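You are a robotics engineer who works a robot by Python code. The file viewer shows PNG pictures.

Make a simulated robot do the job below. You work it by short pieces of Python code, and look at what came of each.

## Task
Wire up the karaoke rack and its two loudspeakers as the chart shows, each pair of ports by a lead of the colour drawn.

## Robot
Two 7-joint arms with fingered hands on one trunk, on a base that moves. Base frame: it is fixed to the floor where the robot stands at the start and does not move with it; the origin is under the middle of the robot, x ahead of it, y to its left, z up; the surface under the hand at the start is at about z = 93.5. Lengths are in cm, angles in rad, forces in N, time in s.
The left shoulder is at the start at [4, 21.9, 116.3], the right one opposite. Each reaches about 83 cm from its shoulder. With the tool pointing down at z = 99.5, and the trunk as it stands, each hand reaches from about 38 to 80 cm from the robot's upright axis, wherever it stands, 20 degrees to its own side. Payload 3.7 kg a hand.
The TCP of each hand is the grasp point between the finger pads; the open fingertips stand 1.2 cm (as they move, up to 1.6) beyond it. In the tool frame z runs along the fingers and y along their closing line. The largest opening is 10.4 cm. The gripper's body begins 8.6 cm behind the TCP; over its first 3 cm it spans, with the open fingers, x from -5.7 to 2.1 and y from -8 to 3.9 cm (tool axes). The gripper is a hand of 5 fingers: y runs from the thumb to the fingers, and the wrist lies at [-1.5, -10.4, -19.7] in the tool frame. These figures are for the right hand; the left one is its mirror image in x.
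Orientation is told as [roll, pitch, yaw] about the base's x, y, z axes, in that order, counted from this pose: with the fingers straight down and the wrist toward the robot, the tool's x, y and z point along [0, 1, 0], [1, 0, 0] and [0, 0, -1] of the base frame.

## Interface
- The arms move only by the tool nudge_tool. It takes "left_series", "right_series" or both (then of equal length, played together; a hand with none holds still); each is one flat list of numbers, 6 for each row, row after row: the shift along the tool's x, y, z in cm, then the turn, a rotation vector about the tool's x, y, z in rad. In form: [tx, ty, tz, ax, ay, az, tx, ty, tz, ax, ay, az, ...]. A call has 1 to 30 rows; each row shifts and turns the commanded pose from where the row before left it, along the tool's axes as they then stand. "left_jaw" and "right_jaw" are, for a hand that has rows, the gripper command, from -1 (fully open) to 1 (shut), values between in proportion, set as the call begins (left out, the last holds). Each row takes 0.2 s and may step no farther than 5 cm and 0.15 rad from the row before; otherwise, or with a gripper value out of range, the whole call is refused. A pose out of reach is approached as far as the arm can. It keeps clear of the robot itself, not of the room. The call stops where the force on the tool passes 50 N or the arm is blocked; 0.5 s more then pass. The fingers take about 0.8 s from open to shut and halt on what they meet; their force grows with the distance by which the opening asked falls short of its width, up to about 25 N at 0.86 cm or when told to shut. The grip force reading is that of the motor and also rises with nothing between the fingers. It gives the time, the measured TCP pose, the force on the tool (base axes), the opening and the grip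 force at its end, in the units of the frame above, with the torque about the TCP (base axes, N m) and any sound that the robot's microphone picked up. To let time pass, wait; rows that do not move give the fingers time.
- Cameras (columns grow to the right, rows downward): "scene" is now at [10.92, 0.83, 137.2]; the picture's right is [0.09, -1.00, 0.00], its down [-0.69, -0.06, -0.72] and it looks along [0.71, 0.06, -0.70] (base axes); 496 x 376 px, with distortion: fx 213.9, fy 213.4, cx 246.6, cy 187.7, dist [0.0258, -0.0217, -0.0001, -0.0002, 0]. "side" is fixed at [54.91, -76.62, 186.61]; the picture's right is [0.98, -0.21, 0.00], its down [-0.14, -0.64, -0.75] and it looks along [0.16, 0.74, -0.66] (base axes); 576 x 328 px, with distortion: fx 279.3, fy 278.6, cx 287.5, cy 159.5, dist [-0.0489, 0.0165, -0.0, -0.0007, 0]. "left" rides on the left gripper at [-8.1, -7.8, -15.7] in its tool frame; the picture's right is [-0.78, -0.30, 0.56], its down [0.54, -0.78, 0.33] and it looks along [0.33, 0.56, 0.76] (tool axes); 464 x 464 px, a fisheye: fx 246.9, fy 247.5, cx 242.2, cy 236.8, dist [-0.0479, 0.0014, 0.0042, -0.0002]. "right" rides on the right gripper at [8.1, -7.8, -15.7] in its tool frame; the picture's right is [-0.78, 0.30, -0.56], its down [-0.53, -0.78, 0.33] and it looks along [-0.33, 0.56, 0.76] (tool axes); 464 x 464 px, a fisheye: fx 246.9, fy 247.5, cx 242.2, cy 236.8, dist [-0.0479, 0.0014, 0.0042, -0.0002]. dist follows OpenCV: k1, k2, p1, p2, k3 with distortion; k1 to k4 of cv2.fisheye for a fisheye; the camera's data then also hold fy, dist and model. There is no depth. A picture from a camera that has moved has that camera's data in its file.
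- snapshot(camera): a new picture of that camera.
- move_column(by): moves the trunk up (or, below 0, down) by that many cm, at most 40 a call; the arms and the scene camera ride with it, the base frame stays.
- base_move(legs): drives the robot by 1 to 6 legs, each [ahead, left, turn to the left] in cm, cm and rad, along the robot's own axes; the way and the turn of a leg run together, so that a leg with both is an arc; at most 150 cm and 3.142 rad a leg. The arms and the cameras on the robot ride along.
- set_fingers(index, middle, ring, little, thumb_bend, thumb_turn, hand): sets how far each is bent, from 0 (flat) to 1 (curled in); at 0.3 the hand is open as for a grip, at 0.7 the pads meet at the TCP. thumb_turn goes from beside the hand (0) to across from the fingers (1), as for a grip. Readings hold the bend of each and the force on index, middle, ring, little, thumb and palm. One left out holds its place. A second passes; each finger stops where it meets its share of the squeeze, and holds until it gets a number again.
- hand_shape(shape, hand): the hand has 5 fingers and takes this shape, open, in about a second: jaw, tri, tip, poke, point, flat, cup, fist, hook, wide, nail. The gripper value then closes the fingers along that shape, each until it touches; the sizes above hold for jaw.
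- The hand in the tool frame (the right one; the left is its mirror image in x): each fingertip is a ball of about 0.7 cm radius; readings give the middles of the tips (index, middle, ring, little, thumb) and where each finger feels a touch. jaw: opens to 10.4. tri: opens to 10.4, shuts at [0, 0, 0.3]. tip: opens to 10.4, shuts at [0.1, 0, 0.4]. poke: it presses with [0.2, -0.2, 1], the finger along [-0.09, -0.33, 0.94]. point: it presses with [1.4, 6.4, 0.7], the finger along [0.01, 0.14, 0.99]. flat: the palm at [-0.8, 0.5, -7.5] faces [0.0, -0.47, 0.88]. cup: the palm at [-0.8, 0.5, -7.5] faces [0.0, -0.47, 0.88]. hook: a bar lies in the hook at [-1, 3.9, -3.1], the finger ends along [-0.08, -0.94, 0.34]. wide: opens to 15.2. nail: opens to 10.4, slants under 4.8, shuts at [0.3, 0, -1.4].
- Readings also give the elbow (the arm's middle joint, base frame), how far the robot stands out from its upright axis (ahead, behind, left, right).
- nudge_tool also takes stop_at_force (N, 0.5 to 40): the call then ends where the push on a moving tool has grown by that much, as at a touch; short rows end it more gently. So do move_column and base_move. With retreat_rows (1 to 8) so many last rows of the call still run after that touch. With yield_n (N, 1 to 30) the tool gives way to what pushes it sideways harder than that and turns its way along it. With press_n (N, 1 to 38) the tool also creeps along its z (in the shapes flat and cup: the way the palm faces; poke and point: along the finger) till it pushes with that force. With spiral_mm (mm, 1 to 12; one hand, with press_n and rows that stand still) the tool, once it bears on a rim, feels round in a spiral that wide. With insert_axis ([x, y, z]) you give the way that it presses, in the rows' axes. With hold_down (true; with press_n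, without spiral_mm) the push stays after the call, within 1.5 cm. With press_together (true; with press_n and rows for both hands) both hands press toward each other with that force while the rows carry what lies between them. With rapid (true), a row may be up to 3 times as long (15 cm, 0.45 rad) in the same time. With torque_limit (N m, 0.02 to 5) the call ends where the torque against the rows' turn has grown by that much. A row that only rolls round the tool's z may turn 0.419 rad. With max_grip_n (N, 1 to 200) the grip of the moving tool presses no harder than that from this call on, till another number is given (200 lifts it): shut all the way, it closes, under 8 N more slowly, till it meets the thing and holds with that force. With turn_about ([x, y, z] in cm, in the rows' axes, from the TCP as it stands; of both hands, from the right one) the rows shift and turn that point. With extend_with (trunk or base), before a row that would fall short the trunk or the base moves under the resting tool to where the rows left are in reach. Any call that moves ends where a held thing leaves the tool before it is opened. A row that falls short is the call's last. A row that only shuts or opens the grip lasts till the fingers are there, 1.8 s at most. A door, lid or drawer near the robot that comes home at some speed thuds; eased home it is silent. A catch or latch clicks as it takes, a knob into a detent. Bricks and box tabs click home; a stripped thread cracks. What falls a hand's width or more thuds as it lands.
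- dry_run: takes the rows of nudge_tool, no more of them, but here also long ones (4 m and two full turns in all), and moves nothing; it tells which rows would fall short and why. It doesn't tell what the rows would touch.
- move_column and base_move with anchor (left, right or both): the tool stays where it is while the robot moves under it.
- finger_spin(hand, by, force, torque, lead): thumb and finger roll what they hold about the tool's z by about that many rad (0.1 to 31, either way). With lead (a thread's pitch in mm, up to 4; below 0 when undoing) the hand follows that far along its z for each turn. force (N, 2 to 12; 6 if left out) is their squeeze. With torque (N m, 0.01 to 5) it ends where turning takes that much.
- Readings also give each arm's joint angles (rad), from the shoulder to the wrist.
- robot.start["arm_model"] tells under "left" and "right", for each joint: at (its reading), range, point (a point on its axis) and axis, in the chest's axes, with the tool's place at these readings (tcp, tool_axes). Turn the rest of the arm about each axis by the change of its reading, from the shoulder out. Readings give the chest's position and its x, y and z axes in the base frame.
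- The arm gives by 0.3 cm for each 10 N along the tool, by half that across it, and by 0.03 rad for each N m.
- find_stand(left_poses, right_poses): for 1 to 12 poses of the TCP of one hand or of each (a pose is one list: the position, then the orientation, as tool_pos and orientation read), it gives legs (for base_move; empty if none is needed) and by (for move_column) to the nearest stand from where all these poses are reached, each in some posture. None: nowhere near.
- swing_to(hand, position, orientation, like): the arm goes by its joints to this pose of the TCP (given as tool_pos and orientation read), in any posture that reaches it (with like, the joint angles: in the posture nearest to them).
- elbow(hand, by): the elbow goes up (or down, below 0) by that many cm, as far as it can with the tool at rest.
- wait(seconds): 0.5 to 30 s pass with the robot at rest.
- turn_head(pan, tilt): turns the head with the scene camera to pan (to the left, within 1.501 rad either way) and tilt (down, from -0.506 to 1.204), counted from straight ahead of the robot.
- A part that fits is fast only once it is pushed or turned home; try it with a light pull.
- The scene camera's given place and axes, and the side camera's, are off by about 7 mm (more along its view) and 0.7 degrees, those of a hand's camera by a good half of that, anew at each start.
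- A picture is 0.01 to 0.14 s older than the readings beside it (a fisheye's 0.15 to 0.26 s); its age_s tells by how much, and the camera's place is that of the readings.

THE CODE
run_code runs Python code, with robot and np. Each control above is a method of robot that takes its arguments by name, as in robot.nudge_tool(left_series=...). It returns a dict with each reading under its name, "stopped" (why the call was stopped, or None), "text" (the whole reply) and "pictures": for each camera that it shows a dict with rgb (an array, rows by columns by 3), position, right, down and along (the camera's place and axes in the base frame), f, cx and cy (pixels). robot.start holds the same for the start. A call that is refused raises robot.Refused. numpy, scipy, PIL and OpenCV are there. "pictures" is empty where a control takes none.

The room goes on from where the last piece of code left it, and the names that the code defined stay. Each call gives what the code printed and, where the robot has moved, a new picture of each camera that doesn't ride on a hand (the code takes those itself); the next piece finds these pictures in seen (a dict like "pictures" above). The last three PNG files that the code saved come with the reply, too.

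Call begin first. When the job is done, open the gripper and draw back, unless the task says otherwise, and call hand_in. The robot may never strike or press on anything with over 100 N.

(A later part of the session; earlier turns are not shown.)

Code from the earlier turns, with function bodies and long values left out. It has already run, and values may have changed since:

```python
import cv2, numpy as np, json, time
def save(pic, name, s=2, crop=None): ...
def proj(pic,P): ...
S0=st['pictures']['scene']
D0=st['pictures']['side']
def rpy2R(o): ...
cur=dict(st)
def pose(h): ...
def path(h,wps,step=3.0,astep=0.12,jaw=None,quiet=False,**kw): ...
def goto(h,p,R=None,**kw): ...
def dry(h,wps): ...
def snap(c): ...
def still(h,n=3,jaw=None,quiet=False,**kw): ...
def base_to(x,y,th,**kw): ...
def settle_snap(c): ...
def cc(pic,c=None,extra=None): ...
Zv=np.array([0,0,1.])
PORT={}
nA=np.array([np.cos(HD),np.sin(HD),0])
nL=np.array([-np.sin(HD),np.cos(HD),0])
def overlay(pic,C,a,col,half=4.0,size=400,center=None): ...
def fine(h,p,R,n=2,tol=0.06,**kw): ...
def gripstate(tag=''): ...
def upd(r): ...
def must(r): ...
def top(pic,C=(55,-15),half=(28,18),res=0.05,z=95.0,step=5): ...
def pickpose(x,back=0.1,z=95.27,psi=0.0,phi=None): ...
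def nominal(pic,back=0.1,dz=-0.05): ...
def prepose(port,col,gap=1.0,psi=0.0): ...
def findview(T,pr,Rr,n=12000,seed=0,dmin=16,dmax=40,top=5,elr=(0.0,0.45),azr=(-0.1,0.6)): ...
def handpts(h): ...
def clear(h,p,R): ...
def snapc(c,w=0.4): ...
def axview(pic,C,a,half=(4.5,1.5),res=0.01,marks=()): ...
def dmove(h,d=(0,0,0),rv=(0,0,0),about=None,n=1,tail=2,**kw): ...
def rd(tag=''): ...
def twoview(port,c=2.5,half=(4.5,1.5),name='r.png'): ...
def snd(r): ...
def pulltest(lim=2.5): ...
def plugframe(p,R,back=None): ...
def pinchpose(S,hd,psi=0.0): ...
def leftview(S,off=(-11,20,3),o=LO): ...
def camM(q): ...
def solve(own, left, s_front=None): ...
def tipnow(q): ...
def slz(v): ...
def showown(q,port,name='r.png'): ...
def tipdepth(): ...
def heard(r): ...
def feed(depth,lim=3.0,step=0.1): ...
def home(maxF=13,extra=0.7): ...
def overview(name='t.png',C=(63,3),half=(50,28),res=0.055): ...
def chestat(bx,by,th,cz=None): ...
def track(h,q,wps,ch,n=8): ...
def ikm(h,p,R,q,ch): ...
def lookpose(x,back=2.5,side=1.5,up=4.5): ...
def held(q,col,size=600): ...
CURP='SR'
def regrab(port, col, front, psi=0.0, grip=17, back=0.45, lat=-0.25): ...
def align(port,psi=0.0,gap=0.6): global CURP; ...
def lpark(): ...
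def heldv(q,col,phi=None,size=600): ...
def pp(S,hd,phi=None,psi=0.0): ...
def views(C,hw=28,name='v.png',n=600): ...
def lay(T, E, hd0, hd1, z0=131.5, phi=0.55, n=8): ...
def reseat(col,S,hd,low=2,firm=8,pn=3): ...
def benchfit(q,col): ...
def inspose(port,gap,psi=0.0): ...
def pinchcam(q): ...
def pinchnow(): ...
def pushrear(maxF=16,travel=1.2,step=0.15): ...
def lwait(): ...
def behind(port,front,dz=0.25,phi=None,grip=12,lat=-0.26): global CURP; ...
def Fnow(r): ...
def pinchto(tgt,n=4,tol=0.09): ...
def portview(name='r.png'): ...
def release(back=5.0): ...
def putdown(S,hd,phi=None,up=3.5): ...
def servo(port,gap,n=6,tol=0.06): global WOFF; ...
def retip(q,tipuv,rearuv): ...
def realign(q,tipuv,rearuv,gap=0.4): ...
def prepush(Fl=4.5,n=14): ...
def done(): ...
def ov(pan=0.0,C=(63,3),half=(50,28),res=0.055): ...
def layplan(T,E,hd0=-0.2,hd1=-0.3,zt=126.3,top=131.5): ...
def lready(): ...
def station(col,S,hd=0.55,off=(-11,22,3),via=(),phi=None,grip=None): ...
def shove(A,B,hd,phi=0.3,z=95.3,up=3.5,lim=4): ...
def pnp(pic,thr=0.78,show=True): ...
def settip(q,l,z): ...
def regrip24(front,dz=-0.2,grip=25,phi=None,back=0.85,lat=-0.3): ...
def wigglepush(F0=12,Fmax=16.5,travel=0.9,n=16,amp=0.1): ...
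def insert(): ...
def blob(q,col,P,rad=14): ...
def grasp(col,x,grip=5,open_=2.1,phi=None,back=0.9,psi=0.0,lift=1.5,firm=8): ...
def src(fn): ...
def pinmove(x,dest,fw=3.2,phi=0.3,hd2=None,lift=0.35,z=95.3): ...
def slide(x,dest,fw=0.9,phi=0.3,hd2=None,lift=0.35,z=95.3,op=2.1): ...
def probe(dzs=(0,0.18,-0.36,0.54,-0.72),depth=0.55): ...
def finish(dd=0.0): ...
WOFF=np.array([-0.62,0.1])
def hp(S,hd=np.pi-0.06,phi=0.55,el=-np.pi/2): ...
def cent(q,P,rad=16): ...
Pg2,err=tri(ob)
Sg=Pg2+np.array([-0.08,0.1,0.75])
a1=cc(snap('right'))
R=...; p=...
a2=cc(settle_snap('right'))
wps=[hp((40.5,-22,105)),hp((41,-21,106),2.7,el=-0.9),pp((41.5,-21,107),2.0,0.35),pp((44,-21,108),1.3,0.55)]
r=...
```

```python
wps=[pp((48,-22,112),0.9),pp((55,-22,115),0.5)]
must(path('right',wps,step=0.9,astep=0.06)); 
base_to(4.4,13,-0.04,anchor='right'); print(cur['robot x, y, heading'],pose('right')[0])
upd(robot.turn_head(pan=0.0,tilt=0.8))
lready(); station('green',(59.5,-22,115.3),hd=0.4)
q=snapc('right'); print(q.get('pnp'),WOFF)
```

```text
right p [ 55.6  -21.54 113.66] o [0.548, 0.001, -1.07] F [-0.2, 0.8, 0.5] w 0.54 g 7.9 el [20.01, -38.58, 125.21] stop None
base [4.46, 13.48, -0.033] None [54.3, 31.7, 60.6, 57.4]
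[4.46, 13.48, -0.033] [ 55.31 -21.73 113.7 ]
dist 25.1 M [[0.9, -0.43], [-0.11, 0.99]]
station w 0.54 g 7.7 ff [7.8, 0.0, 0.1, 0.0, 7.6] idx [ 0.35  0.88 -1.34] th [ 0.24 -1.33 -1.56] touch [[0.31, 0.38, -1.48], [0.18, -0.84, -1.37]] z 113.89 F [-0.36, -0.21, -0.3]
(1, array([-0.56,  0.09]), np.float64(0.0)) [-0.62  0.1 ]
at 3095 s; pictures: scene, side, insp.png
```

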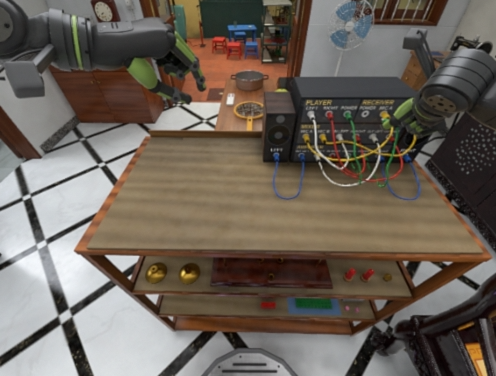

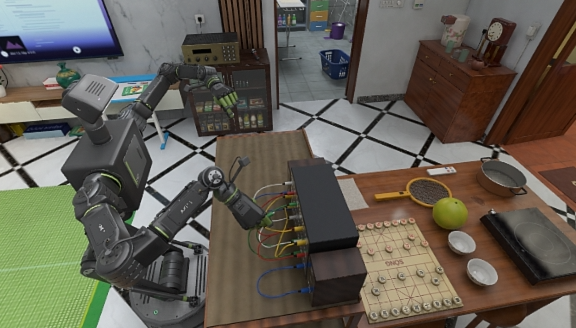

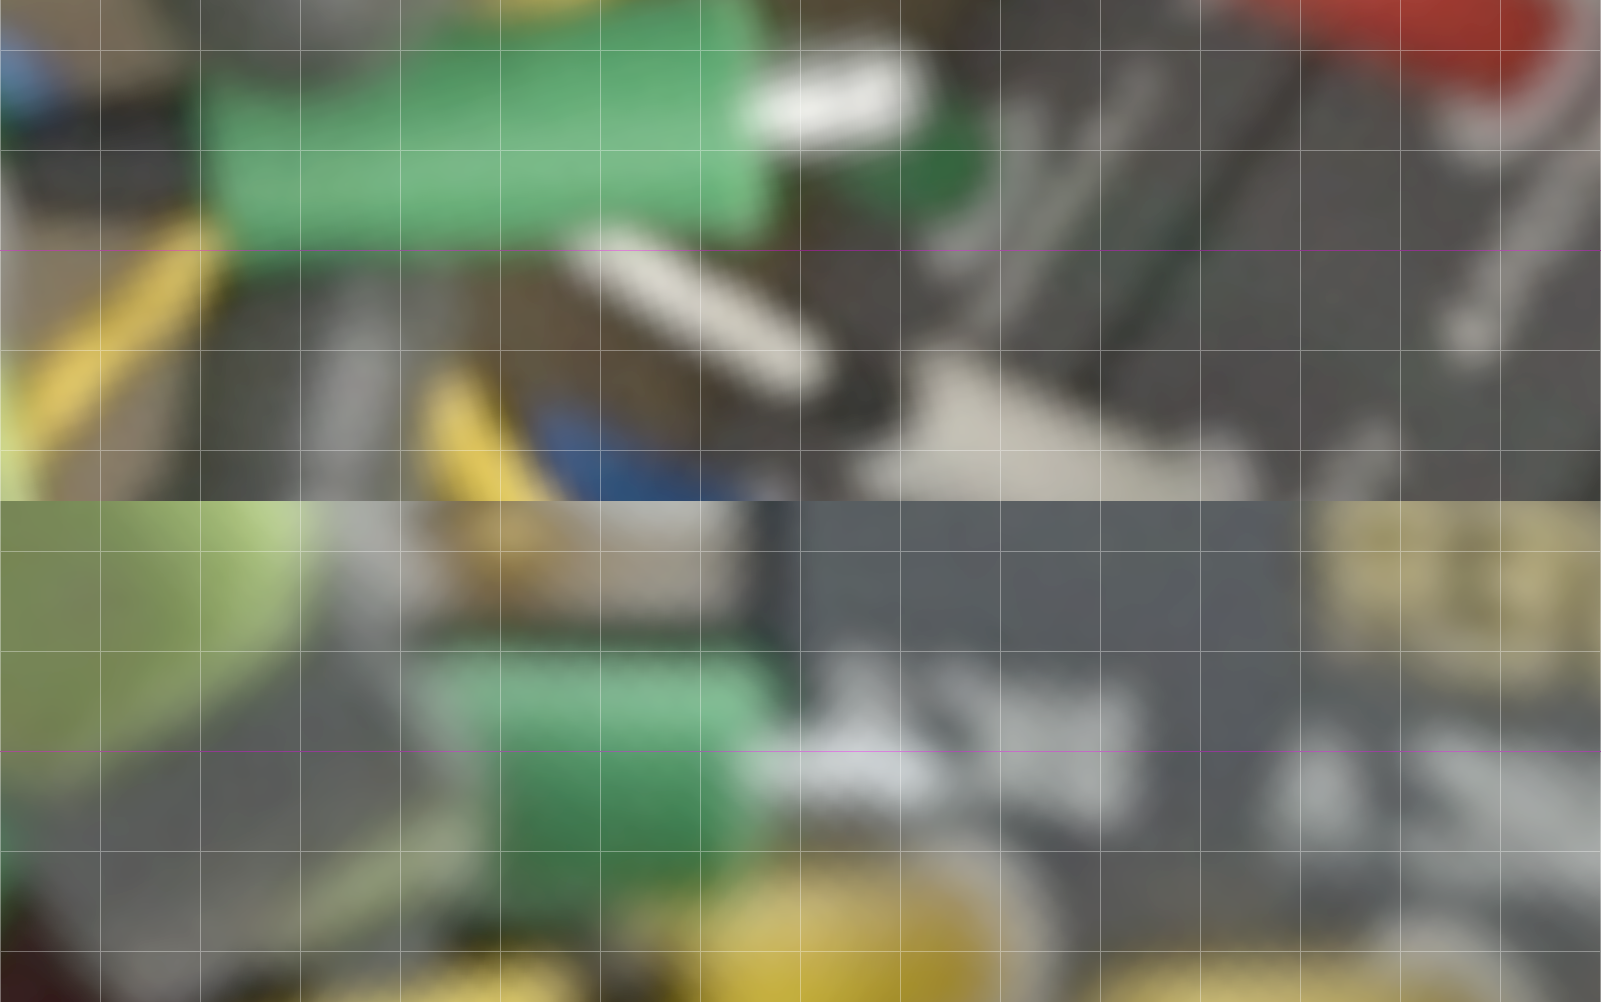

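```python
solve([(485,133),(925,88)],[(490,779),(940,796)])
must(goto('right',*pp((61,-21,115.3),0.0),step=1.0,astep=0.07,quiet=True))
WOFF=np.array([-0.6,0.09])
q,e=align('T4',gap=0.6)
```

```text
in hand: centre [-0.1   0.61 -0.07] dir [0.995, 0.1, -0.026] tip [ 2.19  0.84 -0.13]
clear (0.7, 16.9)
 tip [-1.28 -0.43  0.2 ] by readings [-1.02 -0.07  0.14] dir [0.006, 0.006] 1
no ports
 tip [-0.59  0.11 -0.04] by readings [-0.39  0.42 -0.22] dir [0.005, 0.004] 0
no ports
 tip [-0.48 -0.08  0.07] by readings [-0.43  0.31 -0.03] dir [0.005, 0.005] 0
no ports
 tip [-0.62  0.29  0.06] by readings [-0.45  0.51 -0.09] dir [0.005, 0.005] 0
no ports
 tip [-0.62 -0.07 -0.05] by readings [-0.61  0.15 -0.08] dir [0.006, 0.006] 0
no ports
 tip [-0.59 -0.04 -0.07] by readings [-0.58  0.18 -0.1 ] dir [0.006, 0.006] 0
no ports
 tip [-0.59 -0.04 -0.06] by readings [-0.58  0.17 -0.09] dir [0.006, 0.006] 0
 w 0.53 g 8.6 ff [7.3, 0.0, 0.0, 0.0, 7.1] idx [ 0.36  0.78 -1.28] th [ 0.38 -1.39 -1.47] touch [[0.37, 0.47, -1.21], [0.33, -0.81, -1.4]] z 110.92 F [-0.07, -0.45, -0.18]
at 3106 s; pictures: scene, side, al.png
```

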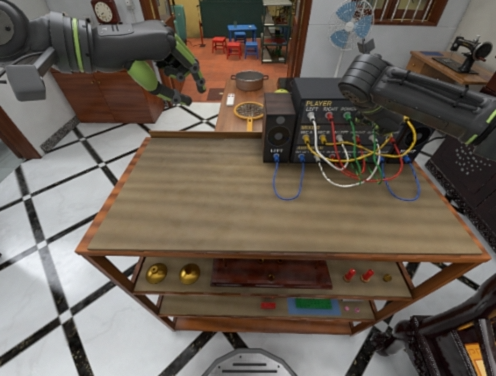

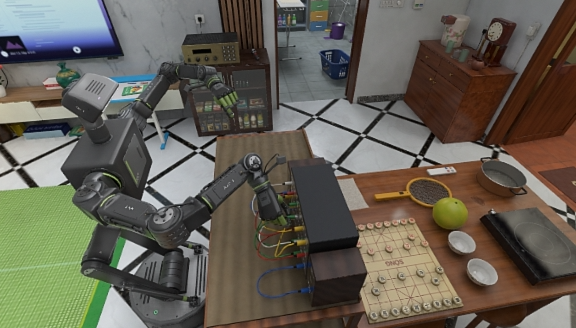

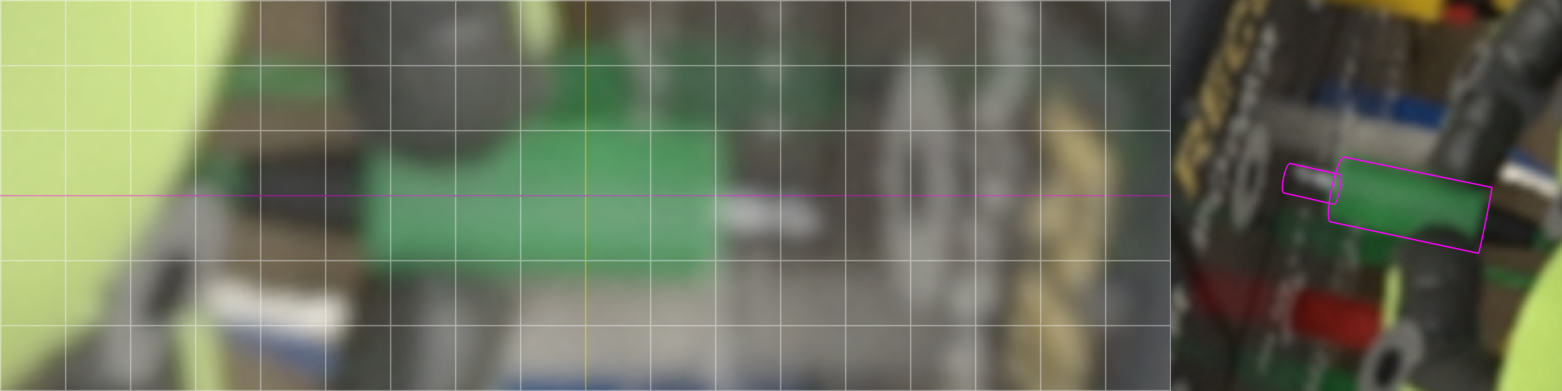

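```python
dmove('right',d=0.2*nL+0.15*nA+0.03*Zv,n=2,tail=3); q=snapc('right'); showown(q,CURP,'al.png'); print(tipdepth(), slz(tipnow(q)[0]-PORT[CURP]), q.get('pnp')); gripstate()
```

```text
no ports
[-0.38  0.23 -0.01] [-0.38 -0.05 -0.07] None
 w 0.53 g 8.3 ff [7.4, 0.0, 0.0, 0.0, 7.1] idx [ 0.36  0.78 -1.28] th [ 0.38 -1.39 -1.47] touch [[0.45, 0.4, -1.35], [0.34, -0.85, -1.4]] z 110.97 F [-0.2, -0.06, -0.32]
at 3108 s; pictures: scene, side, al.png
```

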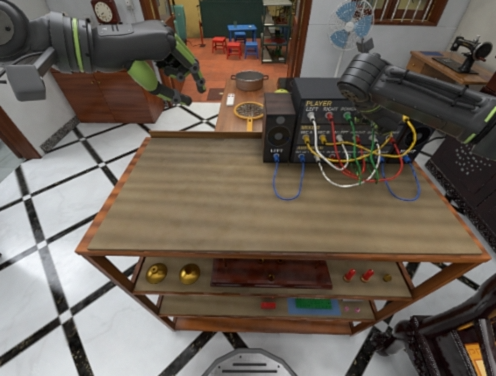

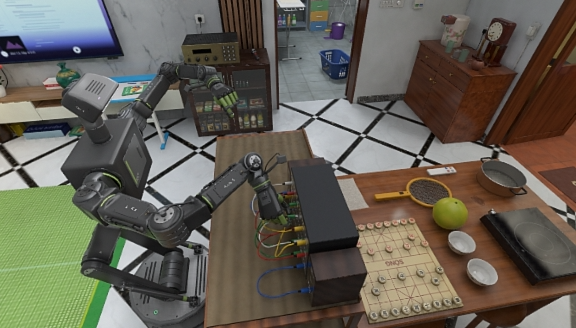

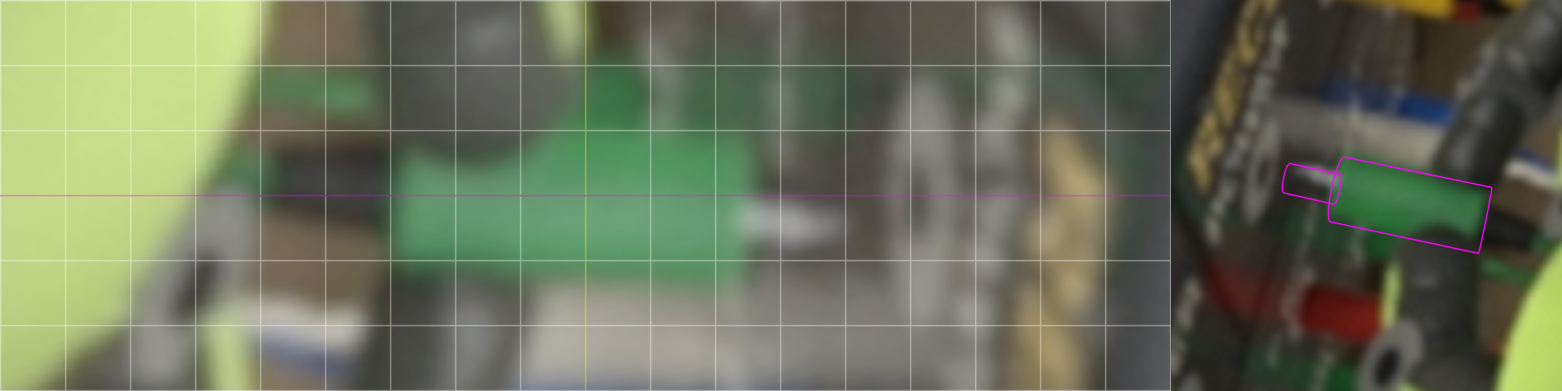

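```python
dmove('right',d=0.11*nL,n=2,tail=3); q=snapc('right'); showown(q,CURP,'al0.png')
r=feed(0.5,lim=2.5,step=0.07); q=snapc('right'); showown(q,CURP,'al.png'); gripstate()
```

```text
no ports
feed [ 0.33  0.37 -0.07] F [-2.27  0.12 -0.03] 
no ports
 w 0.54 g 7.9 ff [8.9, 0.0, 0.1, 0.0, 7.8] idx [ 0.38  0.94 -1.32] th [ 0.25 -1.3  -1.58] touch [[0.39, 0.37, -1.31], [0.25, -0.71, -1.45]] z 110.91 F [-2.11, -0.36, -0.26]
at 3113 s; pictures: scene, side, al0.png, al.png
```

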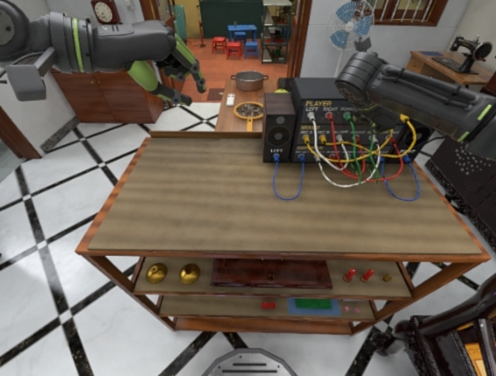

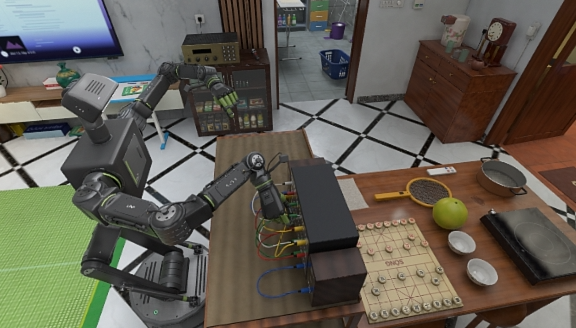

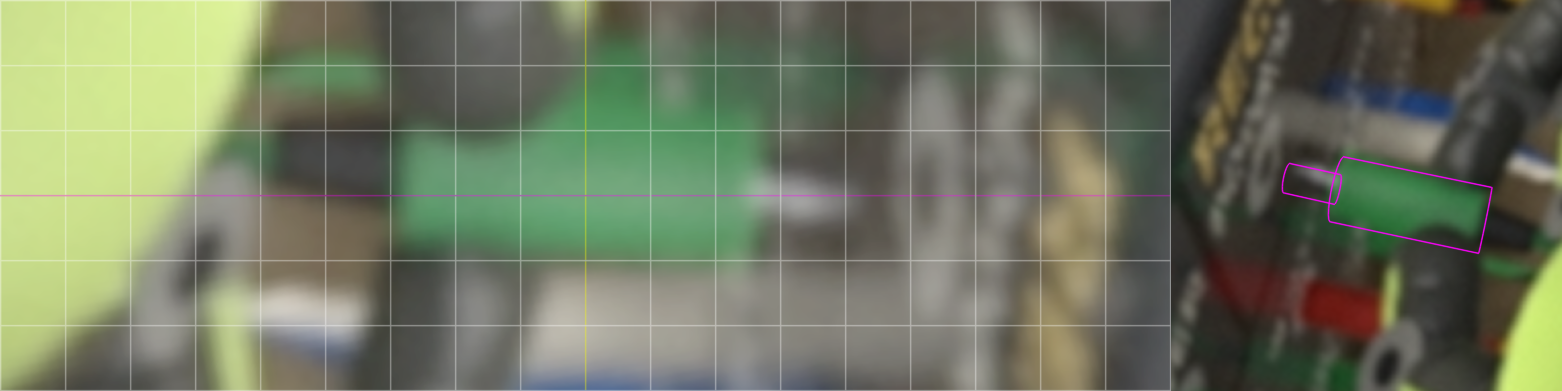

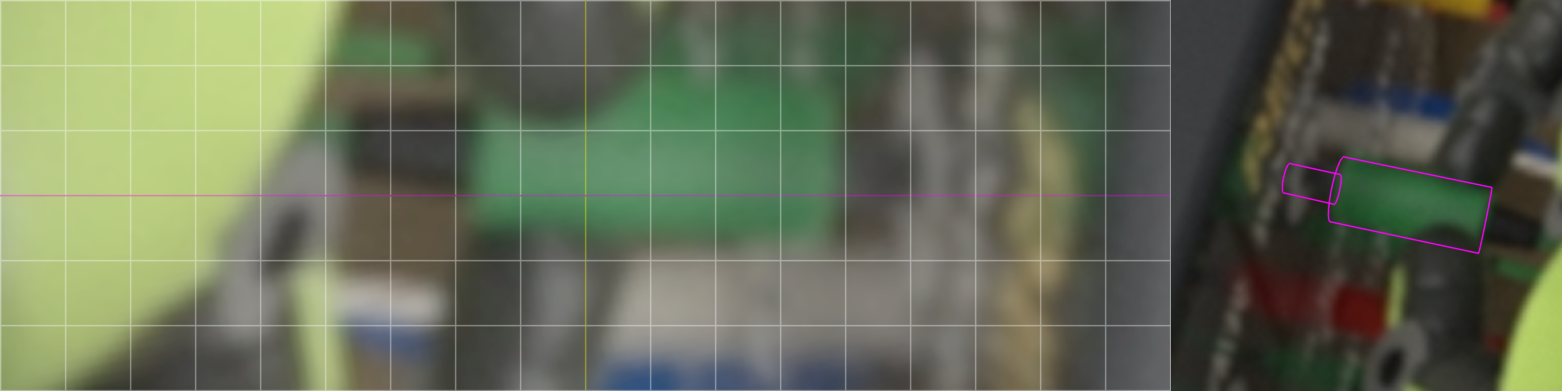

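```python
WOFF=np.array([-0.65,-0.03])
ok=finish(0.05); print(ok)
```

```text
pre [ 0.52  0.5  -0.04] F [-2.74 -1.16 -0.14] g 22.5
  pre [ 0.55  0.41 -0.  ] F [-3.91 -0.64 -0.67] g 22.4
  pre [ 0.71  0.38 -0.1 ] F [-4.88 -0.72 -0.37] g 21.3
  pre [0.8  0.41 0.03] F [-5.85 -1.17 -0.65] g 22.1
no ports
  pinch [-2.23 -0.12 -0.01] readings [-1.59 -0.05 -0.01]
no ports
  pinch [-2.33 -0.29 -0.03] readings [-1.68 -0.22 -0.03]
regrip w 0.39 g 25.5 ff [23.2, 0.0, 0.1, 0.0, 21.6] idx [ 0.37  0.64 -1.3 ] th [ 0.17 -1.3  -1.48] touch [[0.44, 0.43, -1.23], [0.2, -0.78, -1.44]] z 110.85 F [0.28, -0.48, 0.12]
   [0.22 0.   0.  ] t 0.05 F [-5.   -1.66  0.27]
   [ 0.22 -0.13  0.  ] t 0.11 F [-7.52 -1.18  0.02]
   [ 0.22 -0.1   0.  ] t 0.31 F [-9.53 -0.9  -0.07]
   [ 0.18 -0.09  0.  ] t 0.63 F [-11.08   0.5   -0.19]
   SOUND ['heard: snap']
   [ 0.12 -0.    0.  ] t 0.64 F [-8.99  0.52 -0.04]
pull s,l,z [-0.67 -0.33 -1.47] rot [-0.002, -0.048, -0.002] F [3.0, 0.46, -0.29] None
open w 1.85 g 0.1 ff [3.1, 0.6, 0.1, 0.0, 0.1] idx [ 0.27  1.55 -1.37] th [ 0.32 -1.71 -1.5 ] touch [[-0.07, 4.09, -2.04], [-1.09, 0.15, -2.4]] z 110.94 F [-0.31, 1.44, 0.52]
no ports
pinch [-7.63 -0.57  2.56] [-6.99 -0.5   2.56] None
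True
at 3142 s; pictures: scene, side, r.png
```

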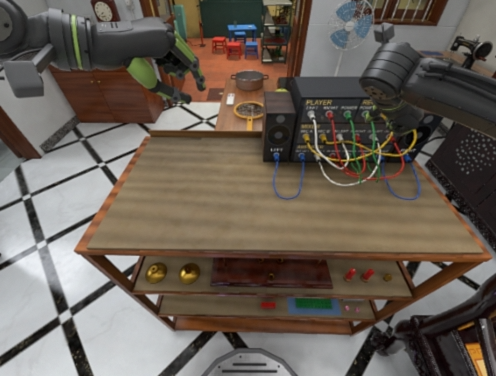

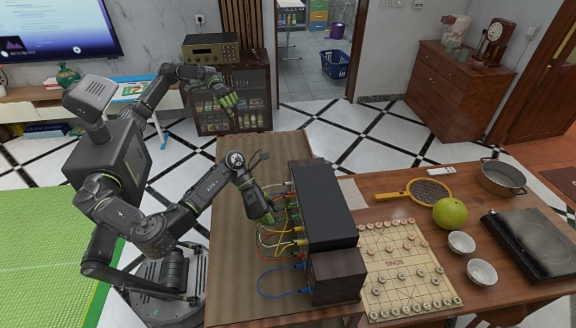

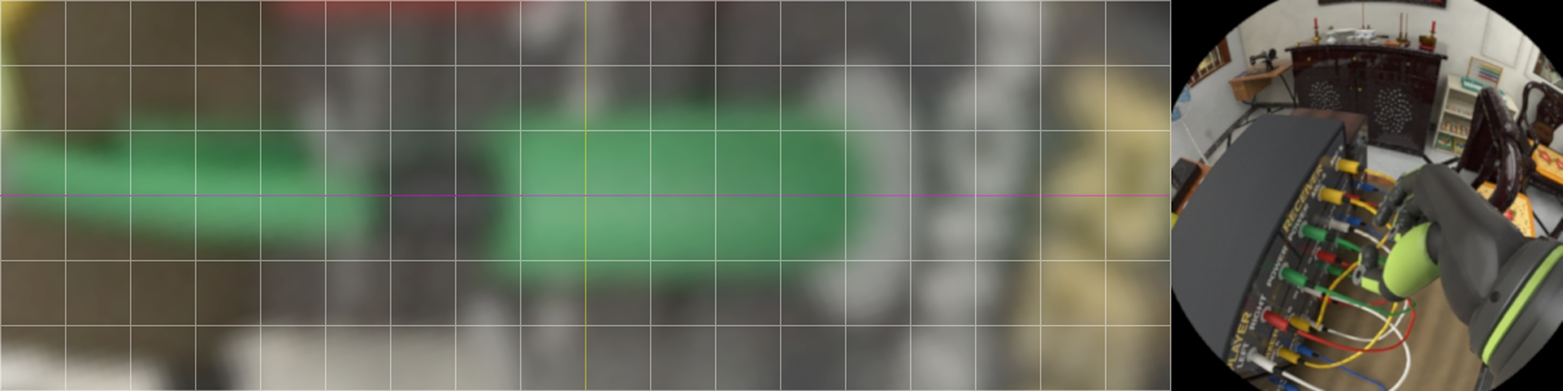

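```python
lpark()
must(goto('right',*pp((58,-21,120),0.0),step=1.5,quiet=True))
ims=[]
for y in (-33,-21,-9):
    must(goto('right',*pp((60,y,119.5),0.0),step=2.0,quiet=True)); q=cc(settle_snap('right')); ims.append(q)
def crop(q,C,hw,n=600):
    uv=proj(q,np.array(C,float)); dd=np.linalg.norm(np.array(C)-q['position']); hp_=hw*q['f']/dd; k=n/(2*hp_)
    M=np.array([[k,0,n/2-k*uv[0]],[0,k,n/2-k*uv[1]]]); return cv2.warpAffine(q['rgb'],M,(n,n),flags=cv2.INTER_CUBIC)
save(np.hstack([crop(q,(68,y+3,105),13) for q,y in zip(ims,(-33,-21,-9))]),'top.png',1)
must(path('right',[pp((50,-14,120),0.6),pp((44,-24,112),1.5)],step=2.0,quiet=True)); qf=cc(settle_snap('right'))
save(crop(qf,(67,-18.5,103),27,1400),'front.png',1)
```

```text
at 3160 s; pictures: scene, side, top.png, front.png
```

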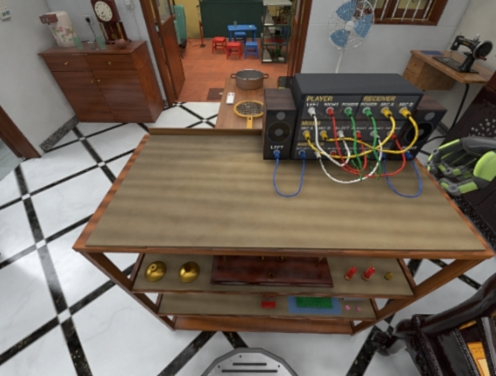

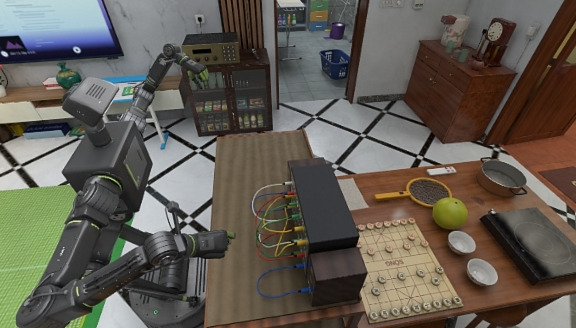

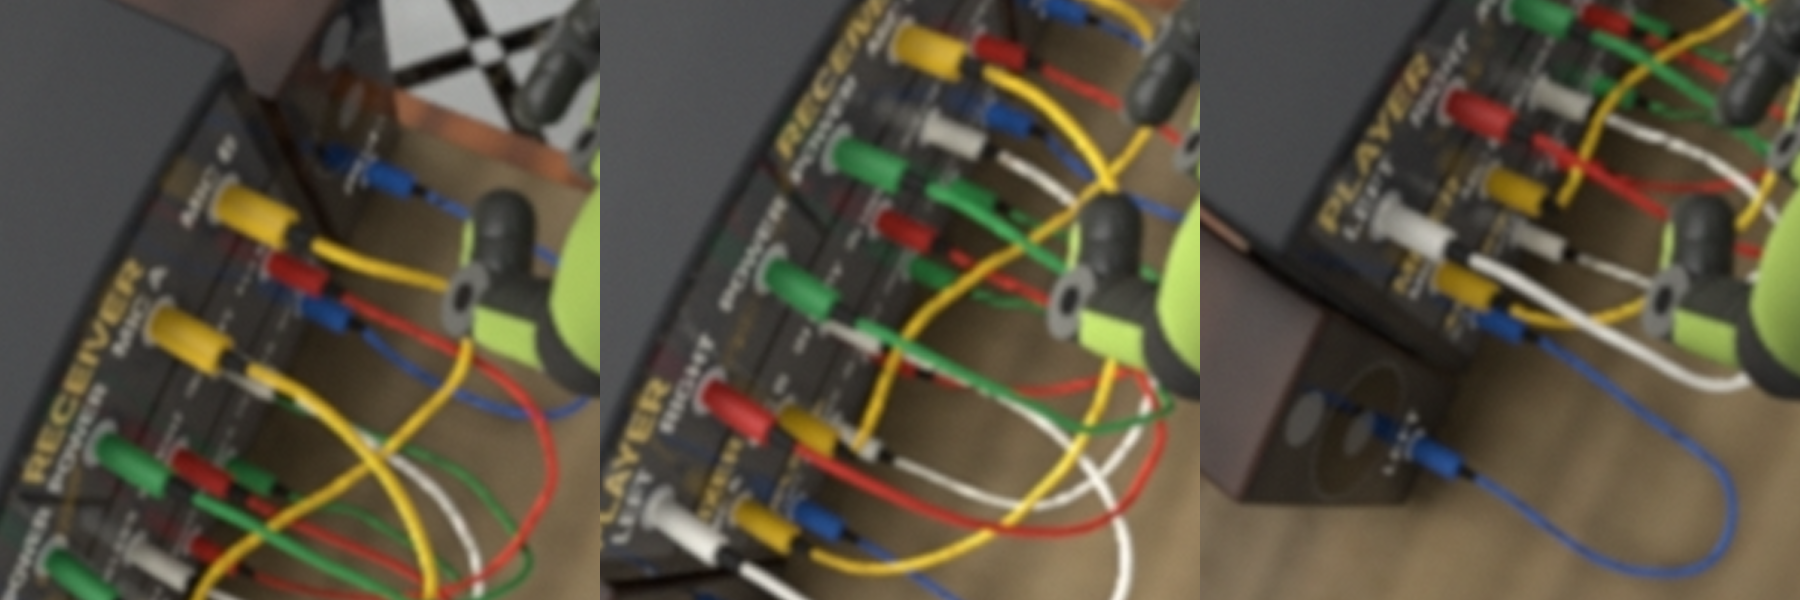

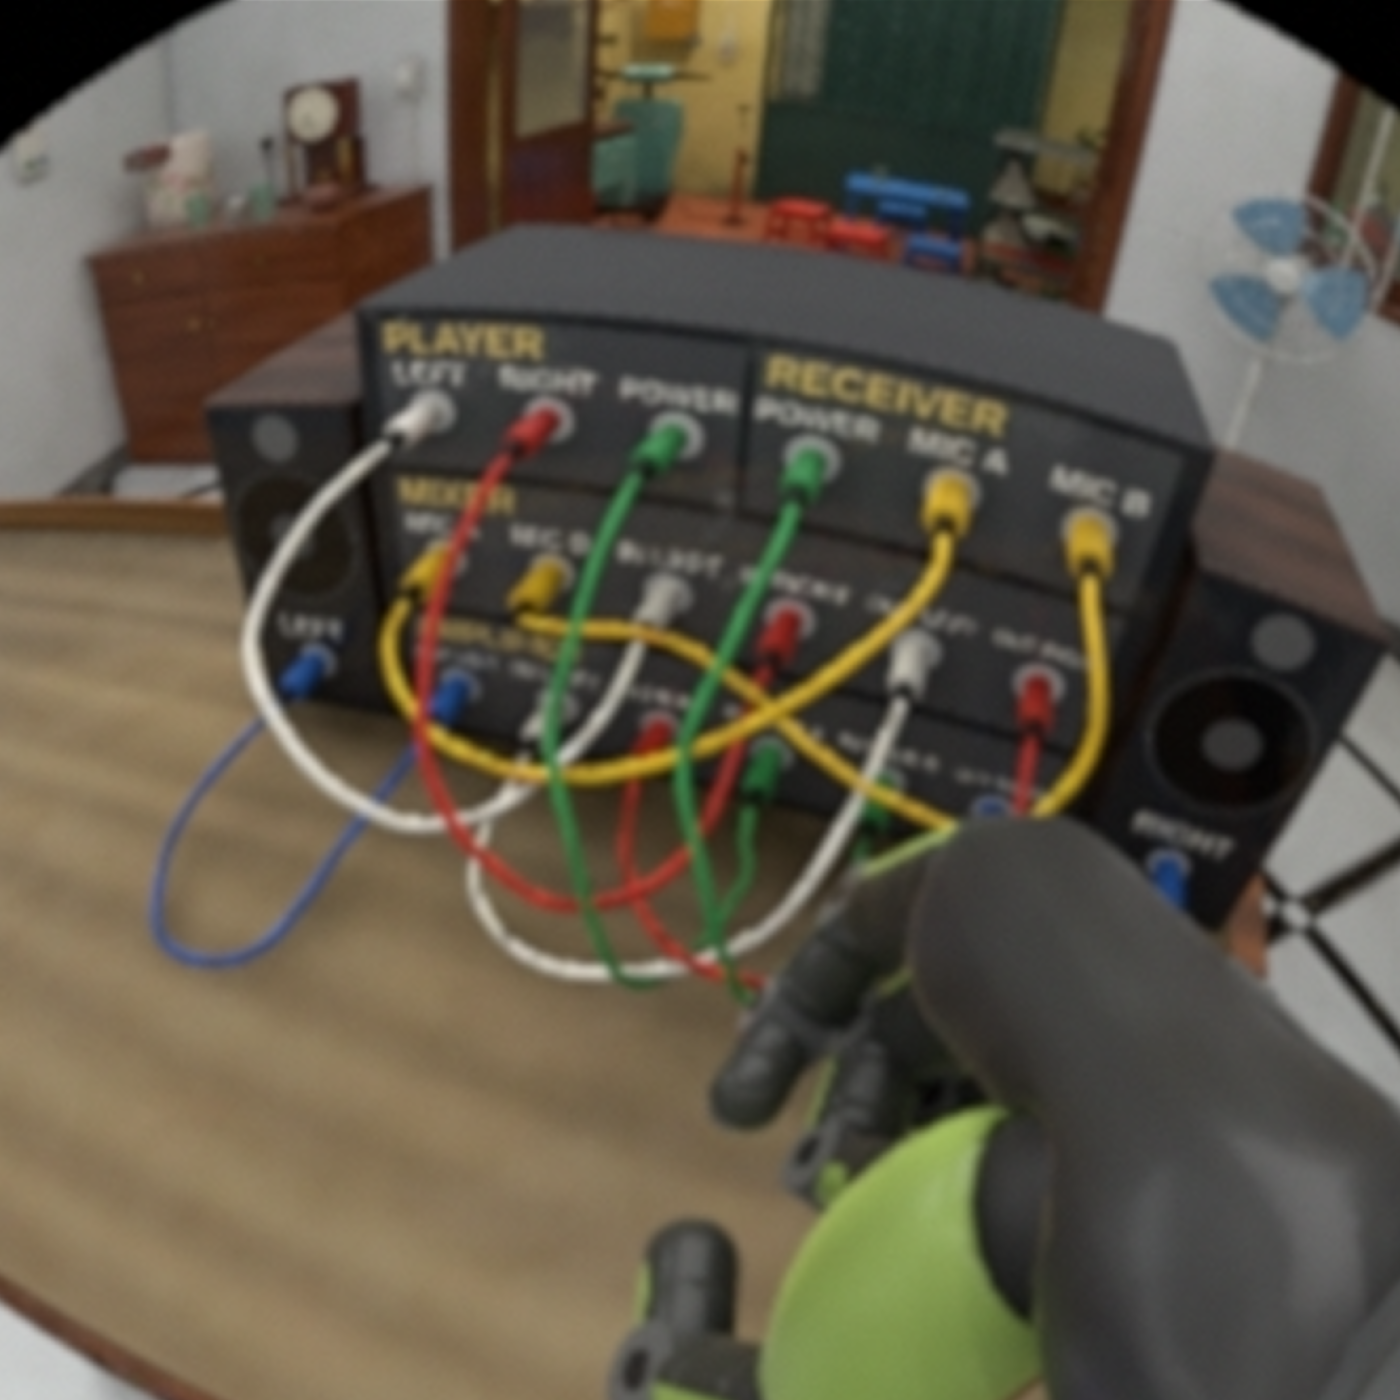

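```python
import linecache
keys=sorted([k for k in linecache.cache if k.startswith('code')],key=lambda k:int(k[4:]))
print(len(keys),keys[:3],keys[-3:])
hit=[k for k in keys if any('CH_' in l for l in linecache.getlines(k)) and int(k[4:])<200]
print(hit)
lo=int(hit[0][4:])-1; hi=int(hit[-1][4:])+2
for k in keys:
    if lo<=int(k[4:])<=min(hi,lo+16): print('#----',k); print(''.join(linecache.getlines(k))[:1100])
save(np.hstack([cv2.resize(S0['rgb'],None,fx=1.7,fy=1.7,interpolation=cv2.INTER_CUBIC),cv2.resize(D0['rgb'],(1000,639),interpolation=cv2.INTER_CUBIC)[:639]]) if False else cv2.resize(S0['rgb'],None,fx=2.4,fy=2.4,interpolation=cv2.INTER_CUBIC),'s0.png',1)
save(cv2.resize(D0['rgb'],None,fx=2.6,fy=2.6,interpolation=cv2.INTER_CUBIC),'d0.png',1)
```

```text
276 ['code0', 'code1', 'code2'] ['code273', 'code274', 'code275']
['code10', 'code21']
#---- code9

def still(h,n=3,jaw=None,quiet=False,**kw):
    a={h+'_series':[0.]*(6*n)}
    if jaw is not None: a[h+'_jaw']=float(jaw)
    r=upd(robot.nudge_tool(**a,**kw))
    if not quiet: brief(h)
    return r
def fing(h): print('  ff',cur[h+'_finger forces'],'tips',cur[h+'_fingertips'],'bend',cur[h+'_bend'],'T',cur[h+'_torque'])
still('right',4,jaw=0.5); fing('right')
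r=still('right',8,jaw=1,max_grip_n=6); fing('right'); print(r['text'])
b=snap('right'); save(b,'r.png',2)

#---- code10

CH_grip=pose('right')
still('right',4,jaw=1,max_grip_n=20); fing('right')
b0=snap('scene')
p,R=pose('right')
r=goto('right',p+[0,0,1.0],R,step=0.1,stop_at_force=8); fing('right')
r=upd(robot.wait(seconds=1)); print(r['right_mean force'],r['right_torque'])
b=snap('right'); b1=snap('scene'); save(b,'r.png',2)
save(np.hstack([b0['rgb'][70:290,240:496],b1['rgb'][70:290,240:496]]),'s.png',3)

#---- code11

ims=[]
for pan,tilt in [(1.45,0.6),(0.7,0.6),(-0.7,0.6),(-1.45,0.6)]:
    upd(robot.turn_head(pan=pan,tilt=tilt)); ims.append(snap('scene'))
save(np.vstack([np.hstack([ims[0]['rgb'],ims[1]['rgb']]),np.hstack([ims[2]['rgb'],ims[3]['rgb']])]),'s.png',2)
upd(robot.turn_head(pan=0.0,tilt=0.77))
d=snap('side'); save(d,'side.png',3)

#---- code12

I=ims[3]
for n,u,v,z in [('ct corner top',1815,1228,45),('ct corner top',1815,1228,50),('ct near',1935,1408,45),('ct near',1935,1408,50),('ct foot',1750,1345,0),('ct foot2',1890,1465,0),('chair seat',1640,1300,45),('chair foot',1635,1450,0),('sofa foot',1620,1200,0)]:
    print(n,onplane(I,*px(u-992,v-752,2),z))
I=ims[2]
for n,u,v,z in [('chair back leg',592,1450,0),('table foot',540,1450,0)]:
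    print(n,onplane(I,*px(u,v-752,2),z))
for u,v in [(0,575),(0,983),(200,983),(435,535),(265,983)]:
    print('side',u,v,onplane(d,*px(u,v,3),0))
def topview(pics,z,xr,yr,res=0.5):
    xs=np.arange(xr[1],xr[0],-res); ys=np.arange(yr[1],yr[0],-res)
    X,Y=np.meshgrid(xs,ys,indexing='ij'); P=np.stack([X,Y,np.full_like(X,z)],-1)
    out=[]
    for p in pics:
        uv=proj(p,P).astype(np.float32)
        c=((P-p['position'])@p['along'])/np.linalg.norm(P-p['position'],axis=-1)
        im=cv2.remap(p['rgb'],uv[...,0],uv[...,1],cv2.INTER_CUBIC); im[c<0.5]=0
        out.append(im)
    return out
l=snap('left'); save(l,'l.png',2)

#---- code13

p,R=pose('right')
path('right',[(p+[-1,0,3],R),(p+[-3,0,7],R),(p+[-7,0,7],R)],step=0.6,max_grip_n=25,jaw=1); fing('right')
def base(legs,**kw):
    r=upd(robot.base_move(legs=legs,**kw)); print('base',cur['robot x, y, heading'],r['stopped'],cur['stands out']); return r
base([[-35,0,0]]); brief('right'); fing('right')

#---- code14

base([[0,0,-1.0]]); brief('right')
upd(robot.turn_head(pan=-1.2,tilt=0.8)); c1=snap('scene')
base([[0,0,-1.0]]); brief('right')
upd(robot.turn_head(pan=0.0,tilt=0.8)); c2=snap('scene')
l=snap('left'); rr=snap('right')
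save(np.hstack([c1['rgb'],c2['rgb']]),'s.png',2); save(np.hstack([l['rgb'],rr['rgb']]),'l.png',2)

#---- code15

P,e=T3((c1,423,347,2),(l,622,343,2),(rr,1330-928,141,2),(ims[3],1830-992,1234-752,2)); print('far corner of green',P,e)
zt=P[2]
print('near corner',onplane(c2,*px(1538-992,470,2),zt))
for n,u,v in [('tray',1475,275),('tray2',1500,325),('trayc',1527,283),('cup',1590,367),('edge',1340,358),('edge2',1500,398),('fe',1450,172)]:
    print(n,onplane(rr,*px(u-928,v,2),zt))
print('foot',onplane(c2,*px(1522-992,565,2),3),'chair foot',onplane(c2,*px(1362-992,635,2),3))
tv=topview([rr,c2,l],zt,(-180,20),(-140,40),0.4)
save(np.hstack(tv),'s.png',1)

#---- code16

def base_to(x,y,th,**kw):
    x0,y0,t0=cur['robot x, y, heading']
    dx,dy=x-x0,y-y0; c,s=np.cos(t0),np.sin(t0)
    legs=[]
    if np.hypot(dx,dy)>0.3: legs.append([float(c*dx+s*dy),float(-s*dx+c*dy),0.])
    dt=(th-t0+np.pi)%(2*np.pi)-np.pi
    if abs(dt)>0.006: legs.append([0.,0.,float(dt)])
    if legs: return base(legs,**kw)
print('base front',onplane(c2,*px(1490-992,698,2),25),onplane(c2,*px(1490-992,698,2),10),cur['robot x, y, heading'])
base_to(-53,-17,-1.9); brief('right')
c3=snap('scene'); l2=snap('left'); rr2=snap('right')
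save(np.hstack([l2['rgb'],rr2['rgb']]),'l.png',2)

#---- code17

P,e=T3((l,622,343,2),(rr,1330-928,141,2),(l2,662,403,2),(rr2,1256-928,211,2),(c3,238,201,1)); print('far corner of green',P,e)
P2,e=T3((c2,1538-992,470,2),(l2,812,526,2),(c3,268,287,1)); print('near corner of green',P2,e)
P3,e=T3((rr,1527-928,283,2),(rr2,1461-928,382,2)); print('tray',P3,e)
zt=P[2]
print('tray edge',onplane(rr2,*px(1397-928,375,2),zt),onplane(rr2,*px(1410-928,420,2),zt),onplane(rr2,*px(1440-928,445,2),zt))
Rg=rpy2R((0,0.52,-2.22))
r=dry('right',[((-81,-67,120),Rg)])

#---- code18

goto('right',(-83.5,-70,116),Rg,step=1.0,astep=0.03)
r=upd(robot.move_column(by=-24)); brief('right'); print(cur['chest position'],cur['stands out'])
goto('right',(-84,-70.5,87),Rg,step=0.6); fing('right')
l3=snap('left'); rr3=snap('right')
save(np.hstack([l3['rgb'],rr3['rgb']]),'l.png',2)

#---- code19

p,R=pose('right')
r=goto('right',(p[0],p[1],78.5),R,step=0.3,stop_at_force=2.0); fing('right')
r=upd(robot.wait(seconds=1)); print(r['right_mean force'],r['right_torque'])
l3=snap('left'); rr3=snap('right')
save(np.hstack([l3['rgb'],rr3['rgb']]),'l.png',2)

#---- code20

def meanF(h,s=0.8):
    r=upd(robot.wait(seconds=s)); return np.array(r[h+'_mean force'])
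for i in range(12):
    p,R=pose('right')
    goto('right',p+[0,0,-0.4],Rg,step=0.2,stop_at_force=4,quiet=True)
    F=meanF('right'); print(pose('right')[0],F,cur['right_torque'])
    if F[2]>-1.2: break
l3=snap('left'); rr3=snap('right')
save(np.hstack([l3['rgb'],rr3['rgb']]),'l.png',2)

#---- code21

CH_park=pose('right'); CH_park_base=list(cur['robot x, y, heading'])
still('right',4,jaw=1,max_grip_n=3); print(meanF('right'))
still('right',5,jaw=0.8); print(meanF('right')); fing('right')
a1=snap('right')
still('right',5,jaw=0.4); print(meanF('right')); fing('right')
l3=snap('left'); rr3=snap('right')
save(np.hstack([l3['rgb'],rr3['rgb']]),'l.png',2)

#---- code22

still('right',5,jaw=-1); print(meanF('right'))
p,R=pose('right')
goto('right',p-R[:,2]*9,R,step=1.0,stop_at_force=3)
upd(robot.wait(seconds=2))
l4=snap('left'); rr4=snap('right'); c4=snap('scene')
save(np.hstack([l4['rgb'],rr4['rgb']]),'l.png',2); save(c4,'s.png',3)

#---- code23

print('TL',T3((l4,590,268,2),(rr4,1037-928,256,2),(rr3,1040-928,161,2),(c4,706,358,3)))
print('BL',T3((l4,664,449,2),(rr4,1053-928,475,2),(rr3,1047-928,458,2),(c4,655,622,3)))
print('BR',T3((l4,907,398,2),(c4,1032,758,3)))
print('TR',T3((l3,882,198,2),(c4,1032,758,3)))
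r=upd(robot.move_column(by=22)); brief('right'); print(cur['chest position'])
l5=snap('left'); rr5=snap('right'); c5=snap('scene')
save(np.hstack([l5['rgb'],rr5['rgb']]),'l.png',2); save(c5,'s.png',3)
at 3160 s; pictures: s0.png, d0.png
```

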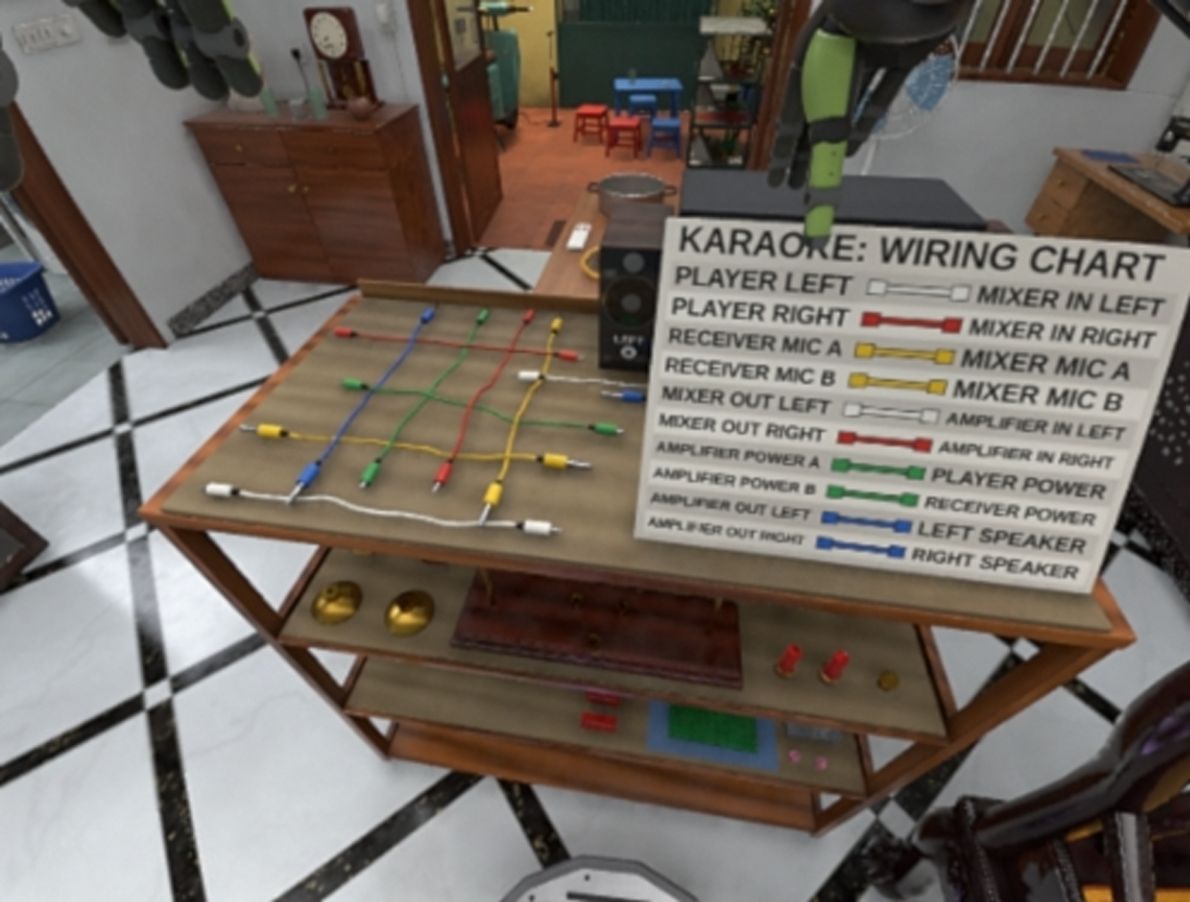

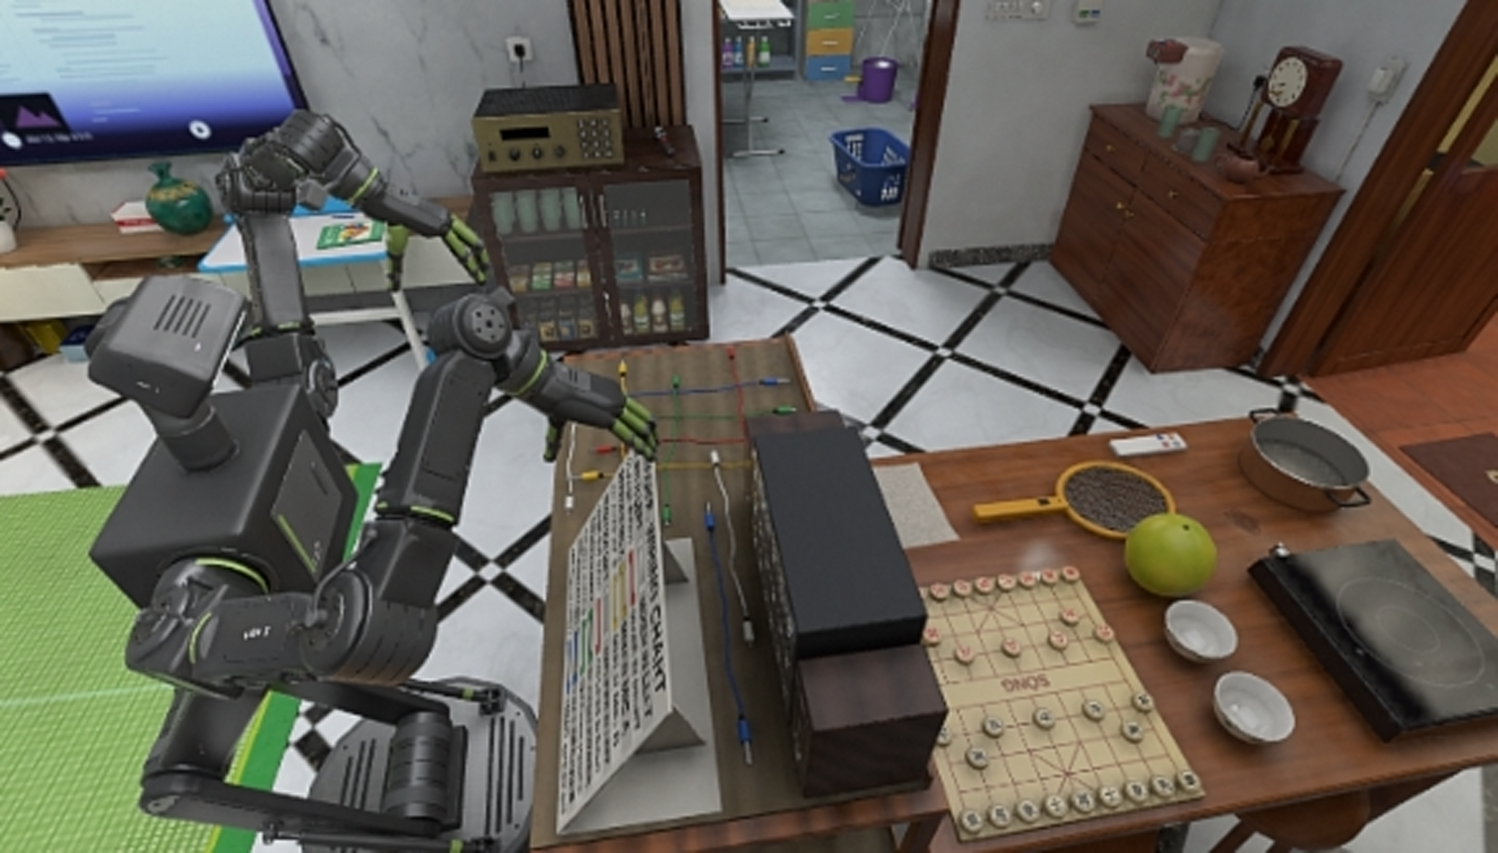

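```python
print(robot.start['left_tool_pos'],robot.start['left_orientation'],robot.start['right_tool_pos'],robot.start['right_orientation'],robot.start['right_joint angles'])
print([ (j['range']) for j in robot.start['arm_model']['right']['joints']] if 'joints' in robot.start['arm_model']['right'] else robot.start['arm_model']['right'].keys())
must(goto('right',*pp((44,-8,124),1.5),step=2.5,quiet=True))
base_to(-35,0,0.0); print(cur['robot x, y, heading'],cur['chest position'],pose('right')[0],pose('left')[0],cur['right_joint angles'])
upd(robot.hand_shape(shape='jaw',hand='right'))
Rc=rpy2R((0,0.524,-0.058))
r=dry('right',[((11.5,-20.9,124.8),Rc),((18.6,-20.9,117.8),Rc),((18.6,-20.9,121),Rc),((26,-12,108),rpy2R((0,0.52,-0.32)))])
```

```text
[30.39, 19.63, 133.88] [-0.002, -0.002, 0.001] [50.27, -9.36, 124.67] [0.0, 0.002, 0.001] [2.061, 0.471, -1.307, 1.531, -1.719, 1.756, -2.114]
dict_keys(['at', 'range', 'point', 'axis', 'slides', 'tcp', 'tool_axes'])
base [-35.11, 0.32, -0.009] None [46.6, 31.0, 61.0, 58.6]
[-35.11, 0.32, -0.009] [-33.2, 0.49, 119.92] [  5.19 -19.27 122.55] [ -0.9   46.31 122.09] [2.29, 1.307, -1.611, 2.19, 1.792, -1.21, 1.204]
every row is in reach
right fingertips at the last pose, as now bent (base frame): [[30.6, -13.0, 104.8], [29.8, -14.5, 104.8], [29.1, -16.0, 105.2], [29.7, -17.8, 106.7], [20.9, -10.4, 110.8]]
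at 3167 s; pictures: scene, side
```

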